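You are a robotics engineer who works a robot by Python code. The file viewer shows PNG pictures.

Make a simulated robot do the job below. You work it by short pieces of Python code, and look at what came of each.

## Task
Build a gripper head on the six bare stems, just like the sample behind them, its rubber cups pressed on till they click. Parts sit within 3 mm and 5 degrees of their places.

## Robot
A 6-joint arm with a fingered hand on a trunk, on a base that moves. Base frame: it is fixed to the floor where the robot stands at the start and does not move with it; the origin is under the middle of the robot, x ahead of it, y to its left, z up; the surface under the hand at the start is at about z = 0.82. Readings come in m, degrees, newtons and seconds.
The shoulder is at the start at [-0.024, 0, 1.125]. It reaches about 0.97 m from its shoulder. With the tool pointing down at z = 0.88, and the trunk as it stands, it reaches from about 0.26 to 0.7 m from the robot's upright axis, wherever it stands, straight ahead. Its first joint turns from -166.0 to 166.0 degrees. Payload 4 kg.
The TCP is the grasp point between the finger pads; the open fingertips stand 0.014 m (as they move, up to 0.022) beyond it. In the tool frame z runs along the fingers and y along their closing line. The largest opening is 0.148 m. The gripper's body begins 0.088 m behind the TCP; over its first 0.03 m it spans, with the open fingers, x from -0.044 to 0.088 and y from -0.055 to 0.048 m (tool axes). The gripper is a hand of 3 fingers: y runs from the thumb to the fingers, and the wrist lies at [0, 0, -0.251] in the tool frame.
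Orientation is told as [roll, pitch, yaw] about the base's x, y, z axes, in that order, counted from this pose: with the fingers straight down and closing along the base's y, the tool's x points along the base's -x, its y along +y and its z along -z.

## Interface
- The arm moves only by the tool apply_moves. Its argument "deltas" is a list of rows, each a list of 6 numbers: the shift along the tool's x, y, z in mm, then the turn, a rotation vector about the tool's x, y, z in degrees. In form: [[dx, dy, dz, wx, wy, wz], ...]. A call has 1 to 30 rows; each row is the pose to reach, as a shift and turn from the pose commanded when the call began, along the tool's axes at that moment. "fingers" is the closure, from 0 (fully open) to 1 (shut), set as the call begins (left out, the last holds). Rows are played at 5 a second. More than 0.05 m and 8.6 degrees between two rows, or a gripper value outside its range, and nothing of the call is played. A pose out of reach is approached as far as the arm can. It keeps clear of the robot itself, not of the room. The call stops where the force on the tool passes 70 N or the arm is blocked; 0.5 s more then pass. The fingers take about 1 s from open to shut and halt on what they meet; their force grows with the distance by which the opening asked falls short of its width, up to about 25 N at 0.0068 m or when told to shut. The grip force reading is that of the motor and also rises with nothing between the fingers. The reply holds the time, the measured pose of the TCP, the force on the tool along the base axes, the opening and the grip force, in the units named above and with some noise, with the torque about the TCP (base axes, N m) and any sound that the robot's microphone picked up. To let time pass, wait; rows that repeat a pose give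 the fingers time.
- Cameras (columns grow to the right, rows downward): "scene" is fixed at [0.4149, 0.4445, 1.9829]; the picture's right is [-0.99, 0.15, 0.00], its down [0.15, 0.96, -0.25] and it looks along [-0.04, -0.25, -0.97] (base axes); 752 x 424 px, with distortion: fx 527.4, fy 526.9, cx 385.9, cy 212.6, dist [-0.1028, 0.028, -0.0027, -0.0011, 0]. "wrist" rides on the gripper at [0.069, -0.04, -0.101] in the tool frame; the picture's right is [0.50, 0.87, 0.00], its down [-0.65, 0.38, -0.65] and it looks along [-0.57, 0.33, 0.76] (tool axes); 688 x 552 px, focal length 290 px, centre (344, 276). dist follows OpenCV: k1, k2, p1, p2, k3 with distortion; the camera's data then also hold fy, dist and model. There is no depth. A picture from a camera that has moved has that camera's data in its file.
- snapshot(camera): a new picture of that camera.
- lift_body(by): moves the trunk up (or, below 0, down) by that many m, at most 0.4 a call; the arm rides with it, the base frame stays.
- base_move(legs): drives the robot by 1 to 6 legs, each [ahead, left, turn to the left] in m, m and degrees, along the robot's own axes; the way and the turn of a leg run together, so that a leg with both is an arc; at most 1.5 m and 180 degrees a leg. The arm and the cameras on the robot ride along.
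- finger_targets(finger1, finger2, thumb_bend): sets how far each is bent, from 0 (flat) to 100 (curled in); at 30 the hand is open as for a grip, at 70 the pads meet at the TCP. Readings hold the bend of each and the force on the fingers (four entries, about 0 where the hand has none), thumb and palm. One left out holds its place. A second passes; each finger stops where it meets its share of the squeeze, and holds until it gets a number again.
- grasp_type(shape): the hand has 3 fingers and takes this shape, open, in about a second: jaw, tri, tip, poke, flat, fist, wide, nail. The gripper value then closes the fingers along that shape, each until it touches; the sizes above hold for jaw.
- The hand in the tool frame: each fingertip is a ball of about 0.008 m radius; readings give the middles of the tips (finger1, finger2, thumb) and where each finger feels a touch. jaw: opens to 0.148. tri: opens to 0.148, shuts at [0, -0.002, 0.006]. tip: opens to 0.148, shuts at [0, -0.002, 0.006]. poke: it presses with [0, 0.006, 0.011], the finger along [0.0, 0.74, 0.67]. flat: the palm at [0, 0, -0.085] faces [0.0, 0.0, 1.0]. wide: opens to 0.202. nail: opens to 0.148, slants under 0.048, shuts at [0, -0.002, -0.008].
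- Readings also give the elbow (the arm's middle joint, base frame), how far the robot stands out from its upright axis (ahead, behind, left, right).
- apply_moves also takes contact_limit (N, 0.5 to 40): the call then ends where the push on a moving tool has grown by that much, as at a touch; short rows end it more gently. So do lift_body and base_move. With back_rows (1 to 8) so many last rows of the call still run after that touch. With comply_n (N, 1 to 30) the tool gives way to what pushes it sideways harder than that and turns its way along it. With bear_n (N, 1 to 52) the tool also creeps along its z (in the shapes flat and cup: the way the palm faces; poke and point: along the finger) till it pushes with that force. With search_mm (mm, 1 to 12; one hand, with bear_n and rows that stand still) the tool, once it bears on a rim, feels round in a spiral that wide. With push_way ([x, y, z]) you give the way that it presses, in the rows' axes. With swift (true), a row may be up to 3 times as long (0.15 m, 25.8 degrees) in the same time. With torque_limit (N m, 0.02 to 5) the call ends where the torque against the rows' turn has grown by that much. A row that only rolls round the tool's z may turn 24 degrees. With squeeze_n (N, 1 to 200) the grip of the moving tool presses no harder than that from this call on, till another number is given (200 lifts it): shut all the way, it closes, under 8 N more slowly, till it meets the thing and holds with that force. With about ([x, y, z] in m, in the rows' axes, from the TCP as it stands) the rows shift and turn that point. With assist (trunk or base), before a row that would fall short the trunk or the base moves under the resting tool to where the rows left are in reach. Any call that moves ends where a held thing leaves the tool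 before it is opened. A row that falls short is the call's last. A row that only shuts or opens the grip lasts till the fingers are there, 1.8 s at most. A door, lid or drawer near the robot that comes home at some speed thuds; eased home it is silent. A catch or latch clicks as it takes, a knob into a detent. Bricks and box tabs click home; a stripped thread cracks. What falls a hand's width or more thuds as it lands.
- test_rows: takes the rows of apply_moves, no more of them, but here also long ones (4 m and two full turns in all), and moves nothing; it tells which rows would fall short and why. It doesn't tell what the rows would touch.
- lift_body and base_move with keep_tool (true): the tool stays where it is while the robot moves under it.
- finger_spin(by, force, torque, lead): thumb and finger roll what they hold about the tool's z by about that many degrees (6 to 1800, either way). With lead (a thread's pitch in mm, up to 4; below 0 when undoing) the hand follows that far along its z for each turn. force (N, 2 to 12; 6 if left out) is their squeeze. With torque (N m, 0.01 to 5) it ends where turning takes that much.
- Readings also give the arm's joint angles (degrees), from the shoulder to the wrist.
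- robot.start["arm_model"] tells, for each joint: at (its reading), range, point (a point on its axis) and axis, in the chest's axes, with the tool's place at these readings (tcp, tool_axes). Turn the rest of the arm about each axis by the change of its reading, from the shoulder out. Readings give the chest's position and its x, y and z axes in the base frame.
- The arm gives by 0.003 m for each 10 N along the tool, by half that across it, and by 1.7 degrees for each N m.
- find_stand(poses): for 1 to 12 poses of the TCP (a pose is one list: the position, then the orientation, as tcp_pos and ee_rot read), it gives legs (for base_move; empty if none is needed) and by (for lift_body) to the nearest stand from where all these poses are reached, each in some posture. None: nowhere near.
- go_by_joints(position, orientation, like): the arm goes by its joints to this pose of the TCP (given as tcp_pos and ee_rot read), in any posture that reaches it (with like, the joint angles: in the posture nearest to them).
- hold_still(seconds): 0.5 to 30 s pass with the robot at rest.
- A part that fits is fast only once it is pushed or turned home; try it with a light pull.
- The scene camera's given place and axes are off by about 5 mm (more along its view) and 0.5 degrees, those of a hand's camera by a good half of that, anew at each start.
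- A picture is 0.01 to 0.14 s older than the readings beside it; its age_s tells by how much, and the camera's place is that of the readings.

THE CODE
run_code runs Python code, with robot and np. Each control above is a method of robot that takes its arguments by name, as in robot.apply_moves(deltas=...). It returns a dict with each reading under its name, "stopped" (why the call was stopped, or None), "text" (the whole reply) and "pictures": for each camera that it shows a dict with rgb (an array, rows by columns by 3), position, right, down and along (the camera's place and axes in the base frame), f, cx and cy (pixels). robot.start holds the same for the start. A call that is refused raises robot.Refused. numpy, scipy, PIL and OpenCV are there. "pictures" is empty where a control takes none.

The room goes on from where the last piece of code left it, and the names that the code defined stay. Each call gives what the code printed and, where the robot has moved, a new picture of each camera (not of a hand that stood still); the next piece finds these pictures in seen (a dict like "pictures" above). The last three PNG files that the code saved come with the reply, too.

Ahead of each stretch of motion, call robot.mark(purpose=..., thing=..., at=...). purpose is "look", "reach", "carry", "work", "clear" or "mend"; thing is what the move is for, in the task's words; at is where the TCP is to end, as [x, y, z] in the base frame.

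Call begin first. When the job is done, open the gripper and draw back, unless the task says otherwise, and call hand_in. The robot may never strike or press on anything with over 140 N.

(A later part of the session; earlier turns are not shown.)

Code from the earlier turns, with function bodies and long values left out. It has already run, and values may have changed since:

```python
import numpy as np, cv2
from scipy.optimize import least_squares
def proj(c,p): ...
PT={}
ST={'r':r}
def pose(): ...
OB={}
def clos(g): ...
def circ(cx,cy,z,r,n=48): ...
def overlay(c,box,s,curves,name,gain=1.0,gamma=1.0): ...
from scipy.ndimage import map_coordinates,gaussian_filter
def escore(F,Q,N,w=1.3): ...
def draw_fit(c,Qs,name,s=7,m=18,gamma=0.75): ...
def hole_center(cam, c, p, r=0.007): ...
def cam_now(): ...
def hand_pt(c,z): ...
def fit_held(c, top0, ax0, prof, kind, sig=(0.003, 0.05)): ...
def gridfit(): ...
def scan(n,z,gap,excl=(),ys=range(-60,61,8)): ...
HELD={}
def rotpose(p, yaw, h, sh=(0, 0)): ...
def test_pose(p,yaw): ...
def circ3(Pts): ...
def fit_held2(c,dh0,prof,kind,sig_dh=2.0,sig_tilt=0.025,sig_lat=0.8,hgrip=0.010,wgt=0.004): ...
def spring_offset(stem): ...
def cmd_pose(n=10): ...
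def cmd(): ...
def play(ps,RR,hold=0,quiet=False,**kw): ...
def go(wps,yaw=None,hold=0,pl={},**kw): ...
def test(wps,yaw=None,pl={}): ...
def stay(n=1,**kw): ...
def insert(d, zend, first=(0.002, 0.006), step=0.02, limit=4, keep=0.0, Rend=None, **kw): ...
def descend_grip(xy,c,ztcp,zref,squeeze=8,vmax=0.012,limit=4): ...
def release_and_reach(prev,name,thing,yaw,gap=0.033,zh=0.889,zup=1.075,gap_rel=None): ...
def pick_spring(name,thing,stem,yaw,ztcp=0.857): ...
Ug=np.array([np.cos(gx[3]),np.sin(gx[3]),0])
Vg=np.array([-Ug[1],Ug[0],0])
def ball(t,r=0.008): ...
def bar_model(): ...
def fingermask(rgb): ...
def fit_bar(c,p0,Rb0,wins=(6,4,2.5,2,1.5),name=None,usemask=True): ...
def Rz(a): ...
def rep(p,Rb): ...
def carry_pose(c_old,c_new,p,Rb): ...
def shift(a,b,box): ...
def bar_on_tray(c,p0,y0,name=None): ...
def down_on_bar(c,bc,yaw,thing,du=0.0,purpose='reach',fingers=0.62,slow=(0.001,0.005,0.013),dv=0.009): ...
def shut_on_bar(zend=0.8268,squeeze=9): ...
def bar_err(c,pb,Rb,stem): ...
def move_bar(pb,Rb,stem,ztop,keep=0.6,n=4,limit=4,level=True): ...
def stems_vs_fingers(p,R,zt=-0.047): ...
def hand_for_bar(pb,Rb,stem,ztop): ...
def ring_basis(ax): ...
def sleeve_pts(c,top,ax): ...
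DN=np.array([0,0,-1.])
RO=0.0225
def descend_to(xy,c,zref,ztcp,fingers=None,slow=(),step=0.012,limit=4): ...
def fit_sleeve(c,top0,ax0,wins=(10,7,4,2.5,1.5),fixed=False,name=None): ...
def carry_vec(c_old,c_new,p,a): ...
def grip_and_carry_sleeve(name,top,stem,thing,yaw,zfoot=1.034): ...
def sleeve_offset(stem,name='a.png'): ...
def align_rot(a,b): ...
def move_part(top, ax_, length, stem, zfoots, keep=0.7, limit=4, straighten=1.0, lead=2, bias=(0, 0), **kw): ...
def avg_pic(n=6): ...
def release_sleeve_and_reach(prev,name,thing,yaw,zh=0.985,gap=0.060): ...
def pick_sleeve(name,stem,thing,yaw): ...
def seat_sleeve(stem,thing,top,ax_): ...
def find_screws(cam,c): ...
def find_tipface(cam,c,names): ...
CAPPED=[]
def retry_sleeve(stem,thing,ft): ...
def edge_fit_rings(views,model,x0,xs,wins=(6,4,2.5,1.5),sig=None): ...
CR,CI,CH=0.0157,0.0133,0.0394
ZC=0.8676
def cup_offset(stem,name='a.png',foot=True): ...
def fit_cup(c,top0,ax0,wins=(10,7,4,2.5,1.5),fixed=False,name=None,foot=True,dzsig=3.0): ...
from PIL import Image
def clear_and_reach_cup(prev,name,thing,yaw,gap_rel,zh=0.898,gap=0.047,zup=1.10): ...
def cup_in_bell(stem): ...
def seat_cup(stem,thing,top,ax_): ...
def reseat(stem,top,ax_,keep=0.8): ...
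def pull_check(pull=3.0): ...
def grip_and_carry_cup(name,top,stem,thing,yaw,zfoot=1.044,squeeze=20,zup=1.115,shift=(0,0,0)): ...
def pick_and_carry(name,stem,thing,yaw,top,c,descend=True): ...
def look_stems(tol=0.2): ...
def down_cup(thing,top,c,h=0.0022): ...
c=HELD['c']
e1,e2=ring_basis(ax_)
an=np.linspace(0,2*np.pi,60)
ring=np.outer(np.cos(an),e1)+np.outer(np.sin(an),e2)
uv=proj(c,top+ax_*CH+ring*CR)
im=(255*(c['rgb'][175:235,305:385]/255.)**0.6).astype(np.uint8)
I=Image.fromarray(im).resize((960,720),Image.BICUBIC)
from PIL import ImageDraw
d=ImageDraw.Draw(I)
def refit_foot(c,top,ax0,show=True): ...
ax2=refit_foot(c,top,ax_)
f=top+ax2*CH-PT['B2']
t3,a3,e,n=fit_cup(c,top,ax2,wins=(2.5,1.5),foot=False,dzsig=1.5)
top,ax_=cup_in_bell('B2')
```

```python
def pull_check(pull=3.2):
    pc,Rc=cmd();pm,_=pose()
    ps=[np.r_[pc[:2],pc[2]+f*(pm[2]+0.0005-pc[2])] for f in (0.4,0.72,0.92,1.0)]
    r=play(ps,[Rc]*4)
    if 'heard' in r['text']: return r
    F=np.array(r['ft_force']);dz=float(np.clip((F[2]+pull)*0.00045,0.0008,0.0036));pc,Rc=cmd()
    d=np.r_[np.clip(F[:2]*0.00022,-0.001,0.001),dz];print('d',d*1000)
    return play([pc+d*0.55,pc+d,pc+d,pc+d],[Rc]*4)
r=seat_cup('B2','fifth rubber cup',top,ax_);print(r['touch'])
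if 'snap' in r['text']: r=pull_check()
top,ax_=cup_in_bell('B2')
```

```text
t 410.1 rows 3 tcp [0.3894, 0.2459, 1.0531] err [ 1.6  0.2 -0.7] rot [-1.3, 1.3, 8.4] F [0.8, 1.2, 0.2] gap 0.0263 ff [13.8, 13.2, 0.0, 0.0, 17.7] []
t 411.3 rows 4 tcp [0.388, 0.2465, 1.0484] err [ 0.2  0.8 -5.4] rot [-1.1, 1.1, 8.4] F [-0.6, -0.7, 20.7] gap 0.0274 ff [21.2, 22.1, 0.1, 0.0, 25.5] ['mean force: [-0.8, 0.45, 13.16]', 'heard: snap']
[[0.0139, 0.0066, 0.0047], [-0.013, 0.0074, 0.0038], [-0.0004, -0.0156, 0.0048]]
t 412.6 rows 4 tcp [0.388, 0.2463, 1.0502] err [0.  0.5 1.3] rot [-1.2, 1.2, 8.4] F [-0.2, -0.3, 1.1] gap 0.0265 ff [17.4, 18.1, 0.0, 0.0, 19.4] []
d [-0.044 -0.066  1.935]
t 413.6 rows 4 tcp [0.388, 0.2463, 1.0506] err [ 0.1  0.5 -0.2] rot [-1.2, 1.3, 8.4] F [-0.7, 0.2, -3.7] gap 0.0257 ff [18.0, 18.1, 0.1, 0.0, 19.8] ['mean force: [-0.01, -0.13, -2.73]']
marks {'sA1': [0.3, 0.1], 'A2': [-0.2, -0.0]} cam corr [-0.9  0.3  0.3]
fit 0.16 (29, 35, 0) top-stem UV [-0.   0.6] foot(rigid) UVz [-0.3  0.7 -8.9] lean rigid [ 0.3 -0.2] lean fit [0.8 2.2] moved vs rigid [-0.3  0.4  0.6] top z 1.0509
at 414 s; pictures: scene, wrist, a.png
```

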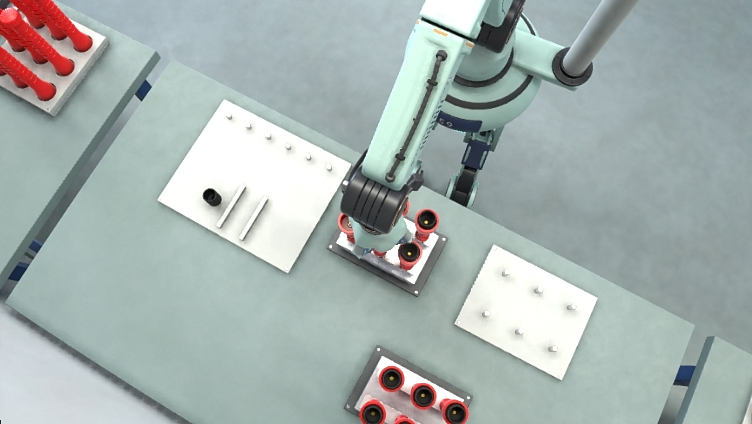

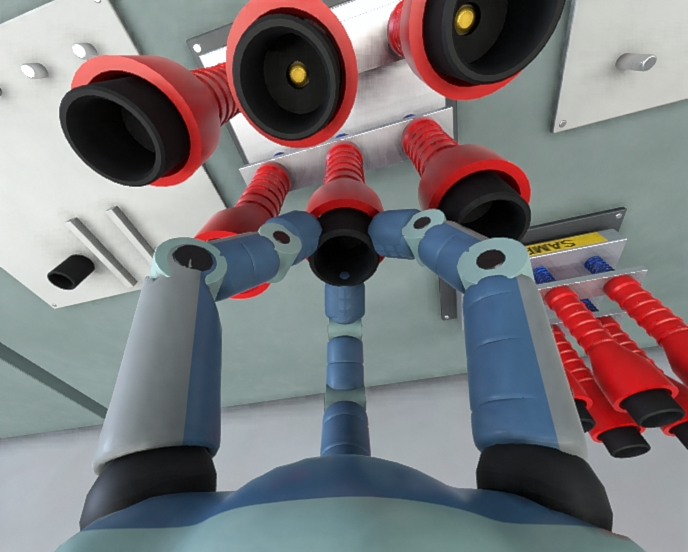

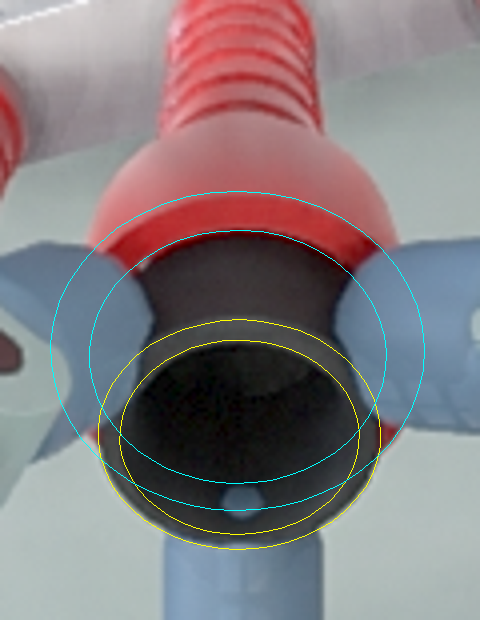

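```python
CAPPED.append('B2')
pc,Rc=cmd();t=np.r_[OB['cupB'][:2],0.898]
if test([[pc[0],pc[1],1.10],[t[0],t[1],1.08],t,t-[0,0,0.03]],8.3,dict(rad=[0.028,0.075,0.001],turn=(0.15,0.85),acc=0.011)):
    r=clear_and_reach_cup('fifth rubber cup','cupB','sixth rubber cup',8.3,0.047)
    c=cam_now(); top,ax_,e,n=fit_cup(c,np.r_[OB['cupB'][:2],ZC],DN,name='a.png');print(top,ax_,e,n,hand_pt(c,top[2]))
```

```text
17 every row is in reach
t 414.8 rows 1 tcp [0.388, 0.2465, 1.0512] err [0.1 0.7 0.4] rot [-1.2, 1.3, 8.4] F [0.1, 0.6, -0.9] gap 0.0478 ff [0.0, 0.0, 0.0, 0.0, 0.0] ['mean force: [0.2, -0.09, -0.67]']
t 418.5 rows 17 tcp [0.7424, 0.0647, 0.8985] err [1.8 0.3 0.5] rot [-0.2, 0.2, 8.0] F [-0.4, 0.3, -0.5] gap 0.0478 ff [0.0, 0.0, 0.1, 0.1, 0.0] []
[0.7422 0.0631 0.8684] [-0.0004  0.0006 -1.    ] 0.23 (29, 36, 26) [0.7397 0.0644 0.8684]
at 419 s; pictures: scene, wrist, a.png
```

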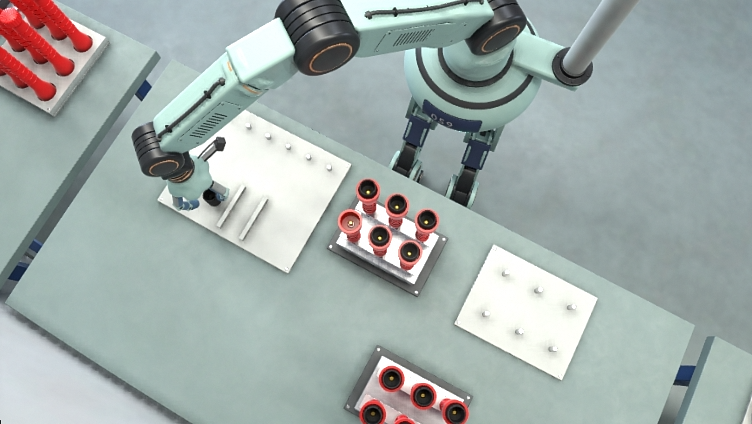

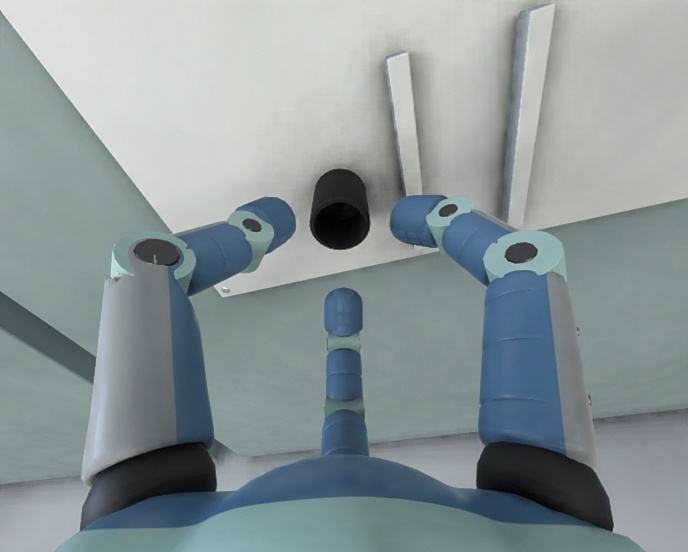

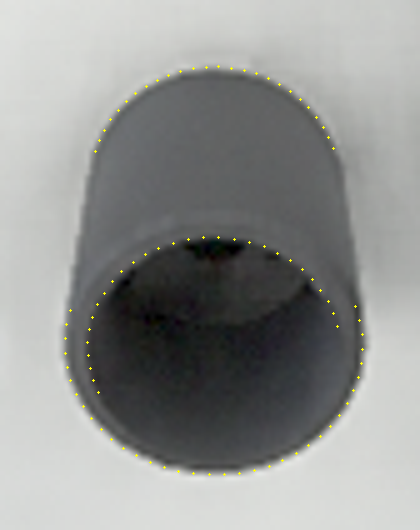

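```python
top,off,dz=down_cup('sixth rubber cup',top,c,h=0.0024)
ok=False
if not ST['r']['stopped'] and np.linalg.norm(off)<0.004 and -0.001<dz<0.005:
    sh=np.r_[0.6*off[:2],0.8*(0.0022-dz)]
    if np.linalg.norm(sh[:2])<0.0011 and abs(sh[2])<0.0005: sh*=0
    print(sh)
    ok=grip_and_carry_cup('cupB',top,'B1','sixth rubber cup',8.3,shift=sh,squeeze=22)
if ok:
    ft,top,ax_=cup_offset('B1');print('top-tcp',top[2]-pose()[0][2])
    ax2=refit_foot(HELD['c'],top,ax_);f=top+ax2*CH-PT['B1']
    print(np.round([f@Ug*1000,f@Vg*1000,f[2]*1000],1),np.round(np.degrees([-ax2@Ug,-ax2@Vg]),2))
```

```text
t 420.0 rows 3 tcp [0.7439, 0.0651, 0.8702] err [-1.   1.7 -0.6] rot [-0.2, 0.1, 8.0] F [0.1, 0.1, 0.4] gap 0.0478 ff [0.0, 0.0, 0.0, 0.0, 0.0] []
down [0.7416 0.064  0.8692] [-0.0017 -0.0019 -1.    ] 0.27 (29, 36, 26) cup-hand [-0.6 -0.3  0. ] tcp-top 1.0
[-0.0004 -0.0002  0.001 ]
t 421.5 rows 5 tcp [0.7442, 0.0625, 0.8736] err [-0.3 -0.7  1.9] rot [-0.2, 0.1, 8.0] F [0.0, -0.4, 0.6] gap 0.0268 ff [14.4, 12.2, 0.1, 0.0, 13.5] ['mean force: [-0.07, 0.07, 0.34]']
[[0.019, 0.0106, 0.0063], [-0.0168, 0.009, 0.0049], [-0.0007, -0.0201, 0.0043]] 15.6
gripped [0.7436 0.0641 0.8697] [-0.0008  0.0047 -1.    ] 0.24 (29, 34, 26)
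18 every row is in reach
t 425.4 rows 18 tcp [0.436, 0.2087, 1.0874] err [-0.5  1.6  0.1] rot [-0.2, 0.1, 8.0] F [-0.6, 0.6, 0.0] gap 0.0266 ff [17.2, 13.3, 0.1, 0.0, 14.0] []
marks {'sB1': [0.1, -0.1], 'A1': [-0.1, 0.1]} cam corr [-0.8  0.3 -0. ]
fit 0.24 (26, 33, 22) foot-stem U,V,z [-1.2  0.3 25.4] lean U,V [-0.18 -0.24] top z 1.0852
top-tcp -0.0021640005445293653
foot refit [-0.17 -0.19] 29 0.19
[-1.   0.4 25.4] [-0.51 -0.41]
at 425 s; pictures: scene, wrist, a.png, b.png
```

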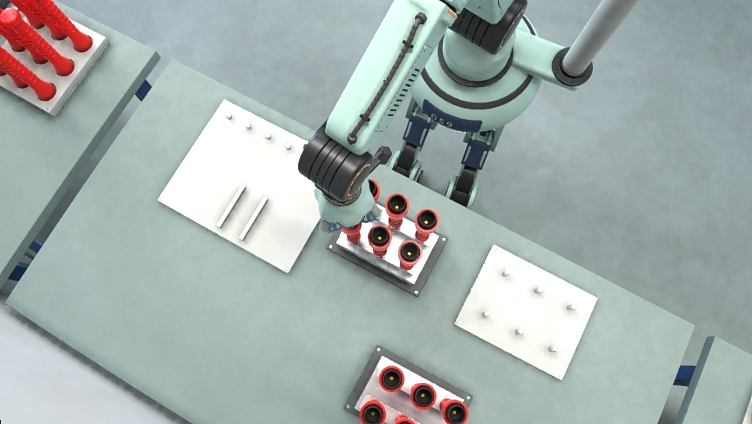

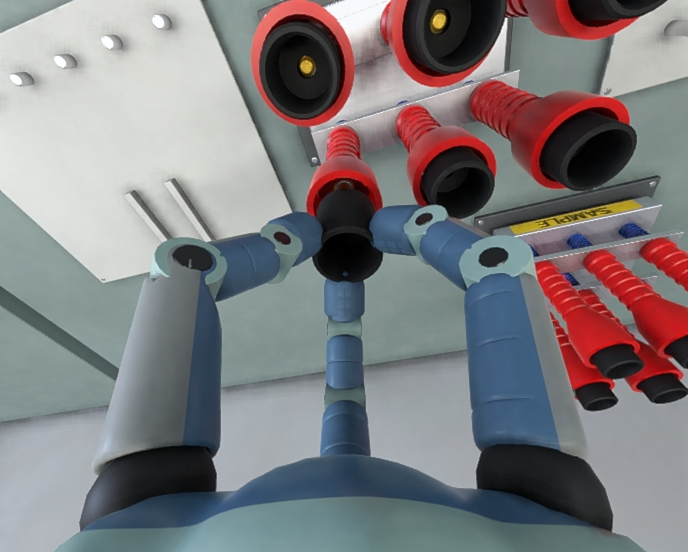

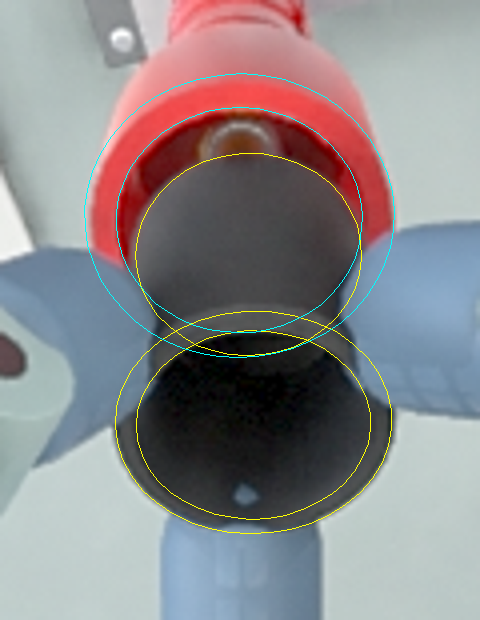

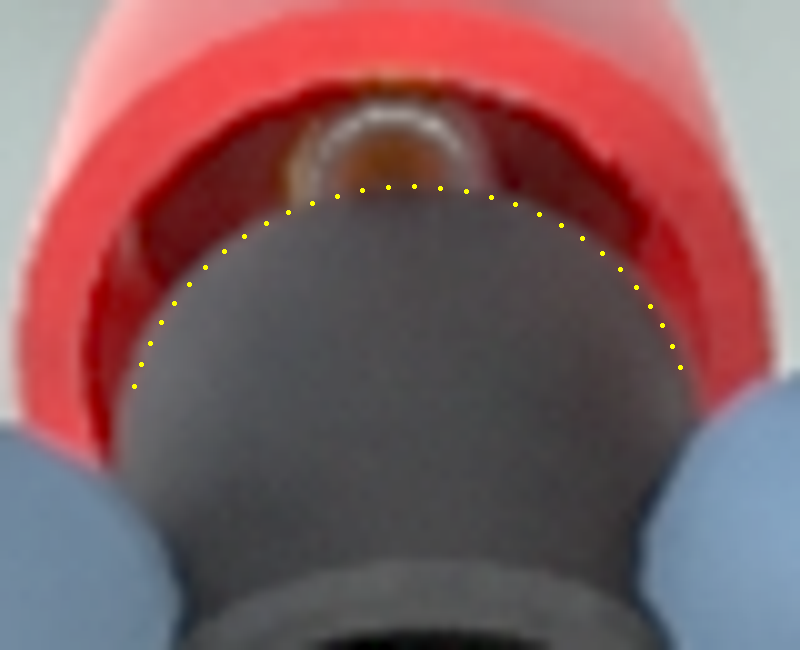

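```python
ax_=(ax2+ax_)/np.linalg.norm(ax2+ax_);HELD['ax']=ax_
r=move_part(top,ax_,CH,'B1',[1.041,1.037,1.031,1.024],keep=0.7,limit=4,straighten=0)
top,ax_=cup_in_bell('B1')
```

```text
t 426.8 rows 4 tcp [0.4366, 0.2073, 1.0669] err [-0.4  0.6  1.4] rot [-0.2, 0.1, 8.0] F [0.7, 0.1, 0.0] gap 0.0265 ff [17.2, 13.1, 0.1, 0.0, 13.7] []
marks {'A1': [-0.1, 0.0]} cam corr [-0.5  0.3 -0.1]
fit 0.1 (26, 33, 0) top-stem UV [-0.6 -1.9] foot(rigid) UVz [-0.3 -1.6  5.9] lean rigid [-0.4 -0.3] lean fit [0.  1.4] moved vs rigid [-0.9 -0.7  1.5] top z 1.0658
at 427 s; pictures: scene, wrist, a.png
```

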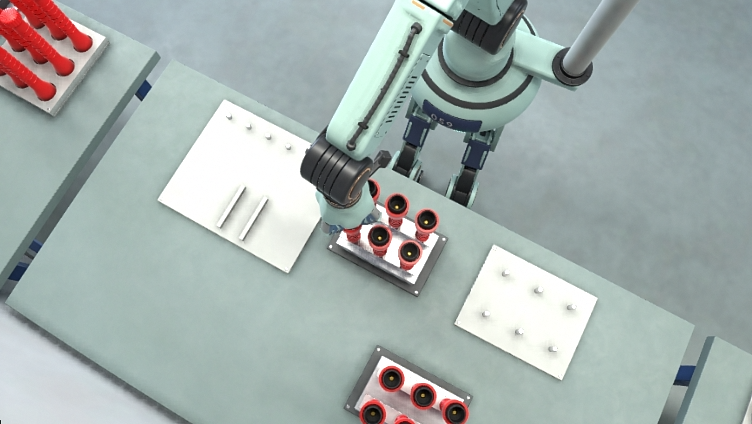

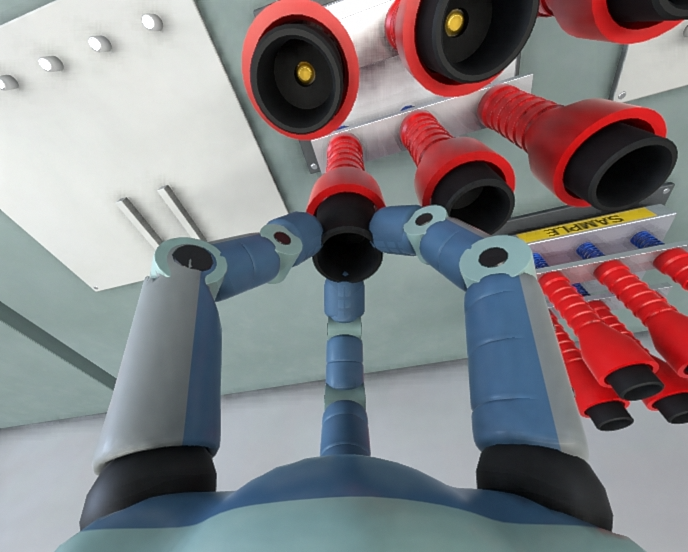

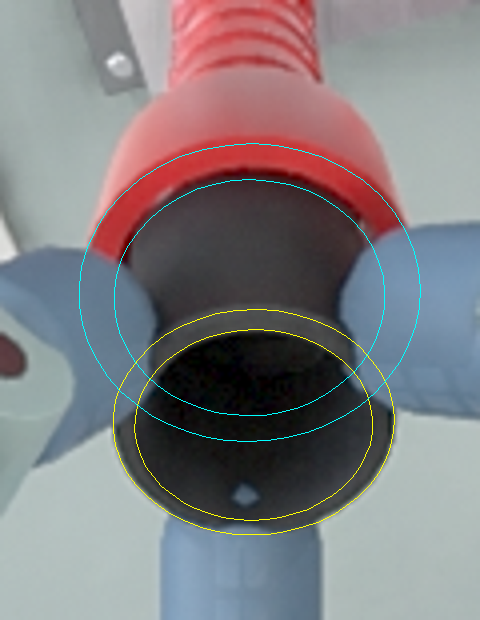

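```python
r=seat_cup('B1','sixth rubber cup',top,ax_);print(r['touch'])
if 'snap' in r['text']: r=pull_check()
top,ax_=cup_in_bell('B1')
```

```text
t 427.9 rows 3 tcp [0.439, 0.2096, 1.0553] err [0.9 1.6 1.7] rot [-0.2, 0.0, 8.0] F [-0.1, -0.7, -0.8] gap 0.0264 ff [17.1, 12.8, 0.0, 0.0, 13.7] []
t 429.1 rows 4 tcp [0.4386, 0.2092, 1.0497] err [ 0.5  1.2 -3.9] rot [0.0, -0.2, 8.1] F [2.4, -0.6, 19.1] gap 0.0271 ff [24.9, 20.6, 0.0, 0.1, 24.1] ['mean force: [1.85, -0.66, 12.52]', 'heard: snap']
[[0.0146, 0.009, 0.0046], [-0.0115, 0.0075, 0.0042], [0.0002, -0.0147, 0.0051]]
t 430.0 rows 4 tcp [0.4389, 0.2078, 1.0506] err [ 0.8 -0.5  0.4] rot [0.0, -0.2, 8.2] F [2.6, -0.4, 2.6] gap 0.0267 ff [21.5, 18.8, 0.0, 0.0, 21.9] []
d [ 0.572 -0.088  2.61 ]
t 430.9 rows 4 tcp [0.439, 0.2089, 1.0517] err [ 0.4  0.7 -1.1] rot [-0.1, -0.1, 8.2] F [0.5, 0.4, -4.7] gap 0.0262 ff [20.7, 17.0, 0.0, 0.1, 19.7] ['mean force: [0.45, -0.24, -4.68]']
marks {'A1': [-0.0, -0.0]} cam corr [-0.1  0.5 -0. ]
fit 0.14 (25, 31, 0) top-stem UV [-0.  1.] foot(rigid) UVz [  0.2   1.3 -10.4] lean rigid [-0.3 -0.5] lean fit [0.3 1.9] moved vs rigid [ 0.2 -0.   0.1] top z 1.0494
at 431 s; pictures: scene, wrist, a.png
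```

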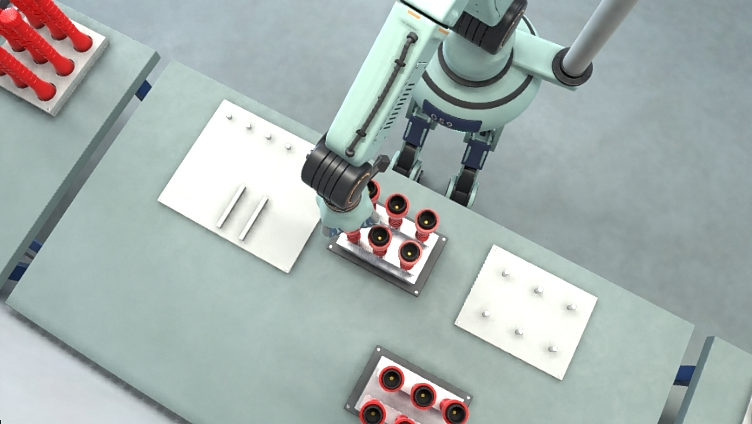

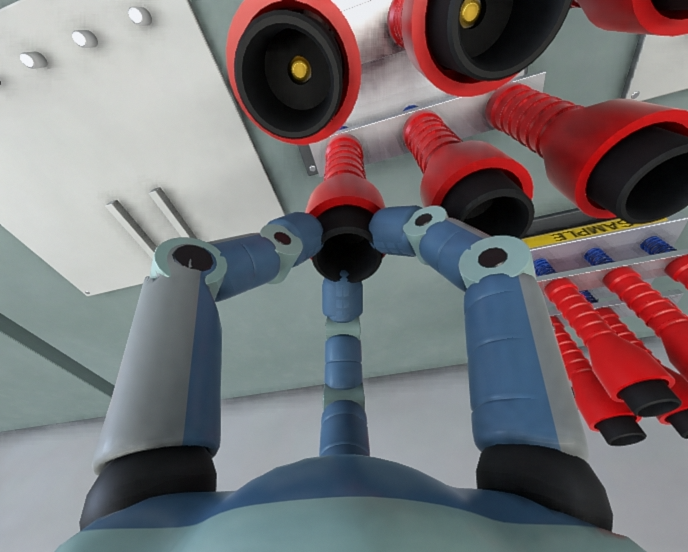

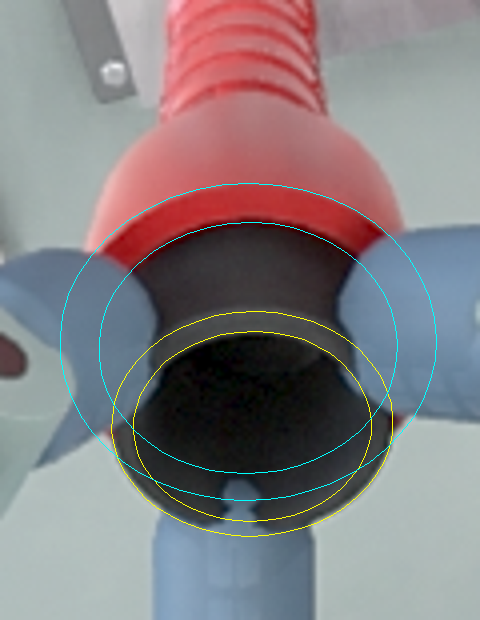

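```python
CAPPED.append('B1')
pc,Rc=cmd();end=np.array([0.53,0.13,1.17])
robot.mark(purpose='clear',thing='sixth rubber cup',at=list(end))
r=play([pc,pc+[0,0,0.012],pc+[0,0,0.034],pc+[0,0,0.052]],[Rc]*4,fingers=clos(0.05))
pc,Rc=cmd()
if not r['stopped'] and test([end],8.3,dict(acc=0.011)):
    r=go([end],8.3,pl=dict(acc=0.011),fingers=0.0)
```

```text
t 433.4 rows 4 tcp [0.4385, 0.2088, 1.1038] err [-0.1  0.6 -1. ] rot [0.0, -0.2, 8.1] F [1.3, 0.7, -0.6] gap 0.0525 ff [0.0, 0.0, 0.0, 0.0, 0.0] []
7 every row is in reach
t 435.2 rows 7 tcp [0.5311, 0.13, 1.1683] err [ 1.1  0.  -1.7] rot [0.2, 0.0, 8.6] F [-0.1, -0.4, 0.0] gap 0.1474 ff [0.1, 0.1, 0.1, 0.0, 0.0] []
at 435 s; pictures: scene, wrist
```

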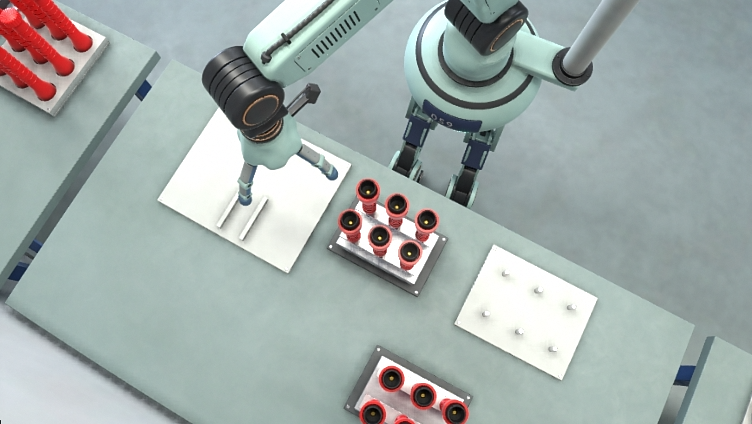

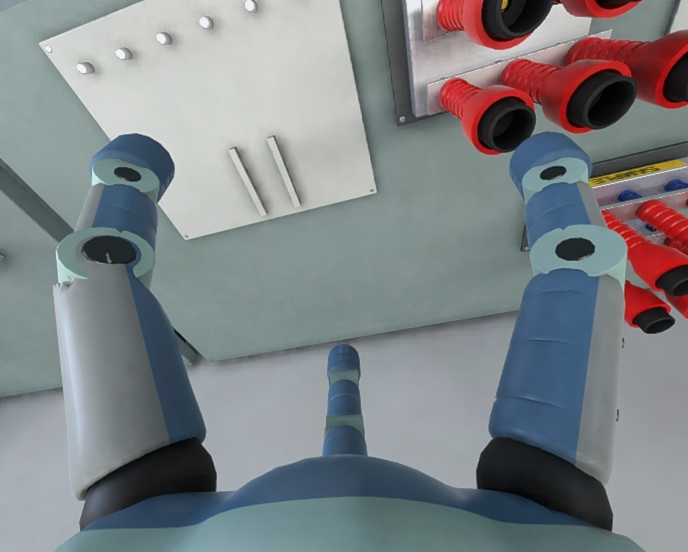

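```python
sc=robot.snapshot(camera='scene')['pictures']['scene']
Image.fromarray(sc['rgb'][165:424,315:495]).resize((720,1036),Image.BICUBIC).save('b.png')
c=look_stems()
L=[]
for n in ('A1','A2','B1','B2','B3'):
    L+=[(circ(*PT[n][:2],1.0503,CR),'yellow'),(circ(*PT[n][:2],1.036,RO),'cyan')]
overlay(c,(400,0,688,200),3,L,'a.png',gamma=0.6)
```

```text
marks {'sB1': [-0.2, -0.0]} cam corr [-0.4  0.5  0.1]
at 435 s; pictures: b.png, a.png
```

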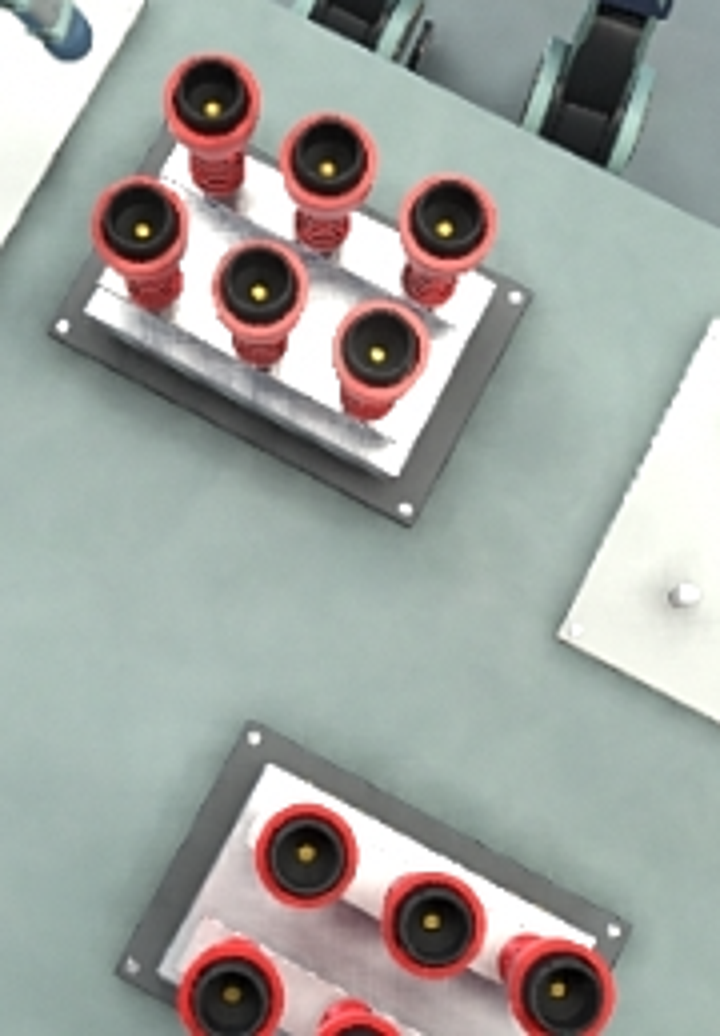

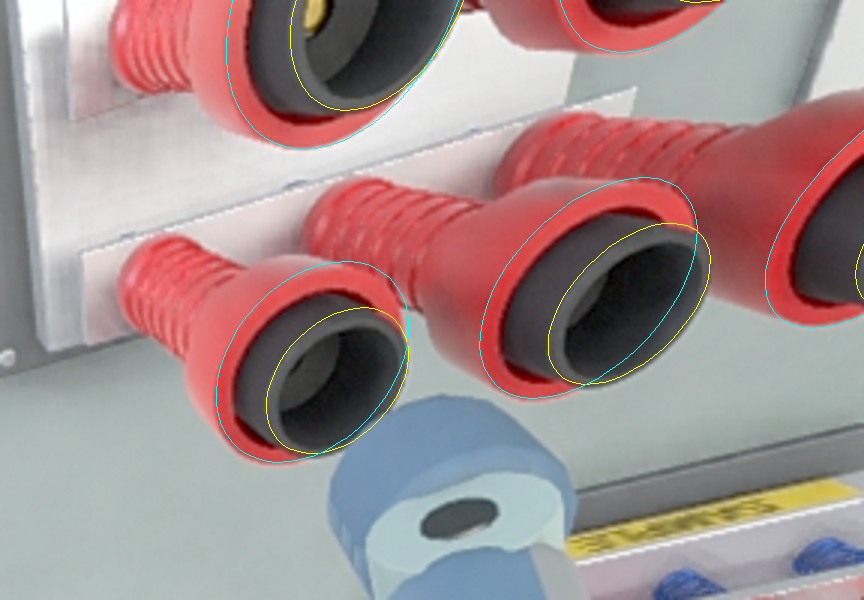

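Request:
hand_in()

```text
Handed in.
```

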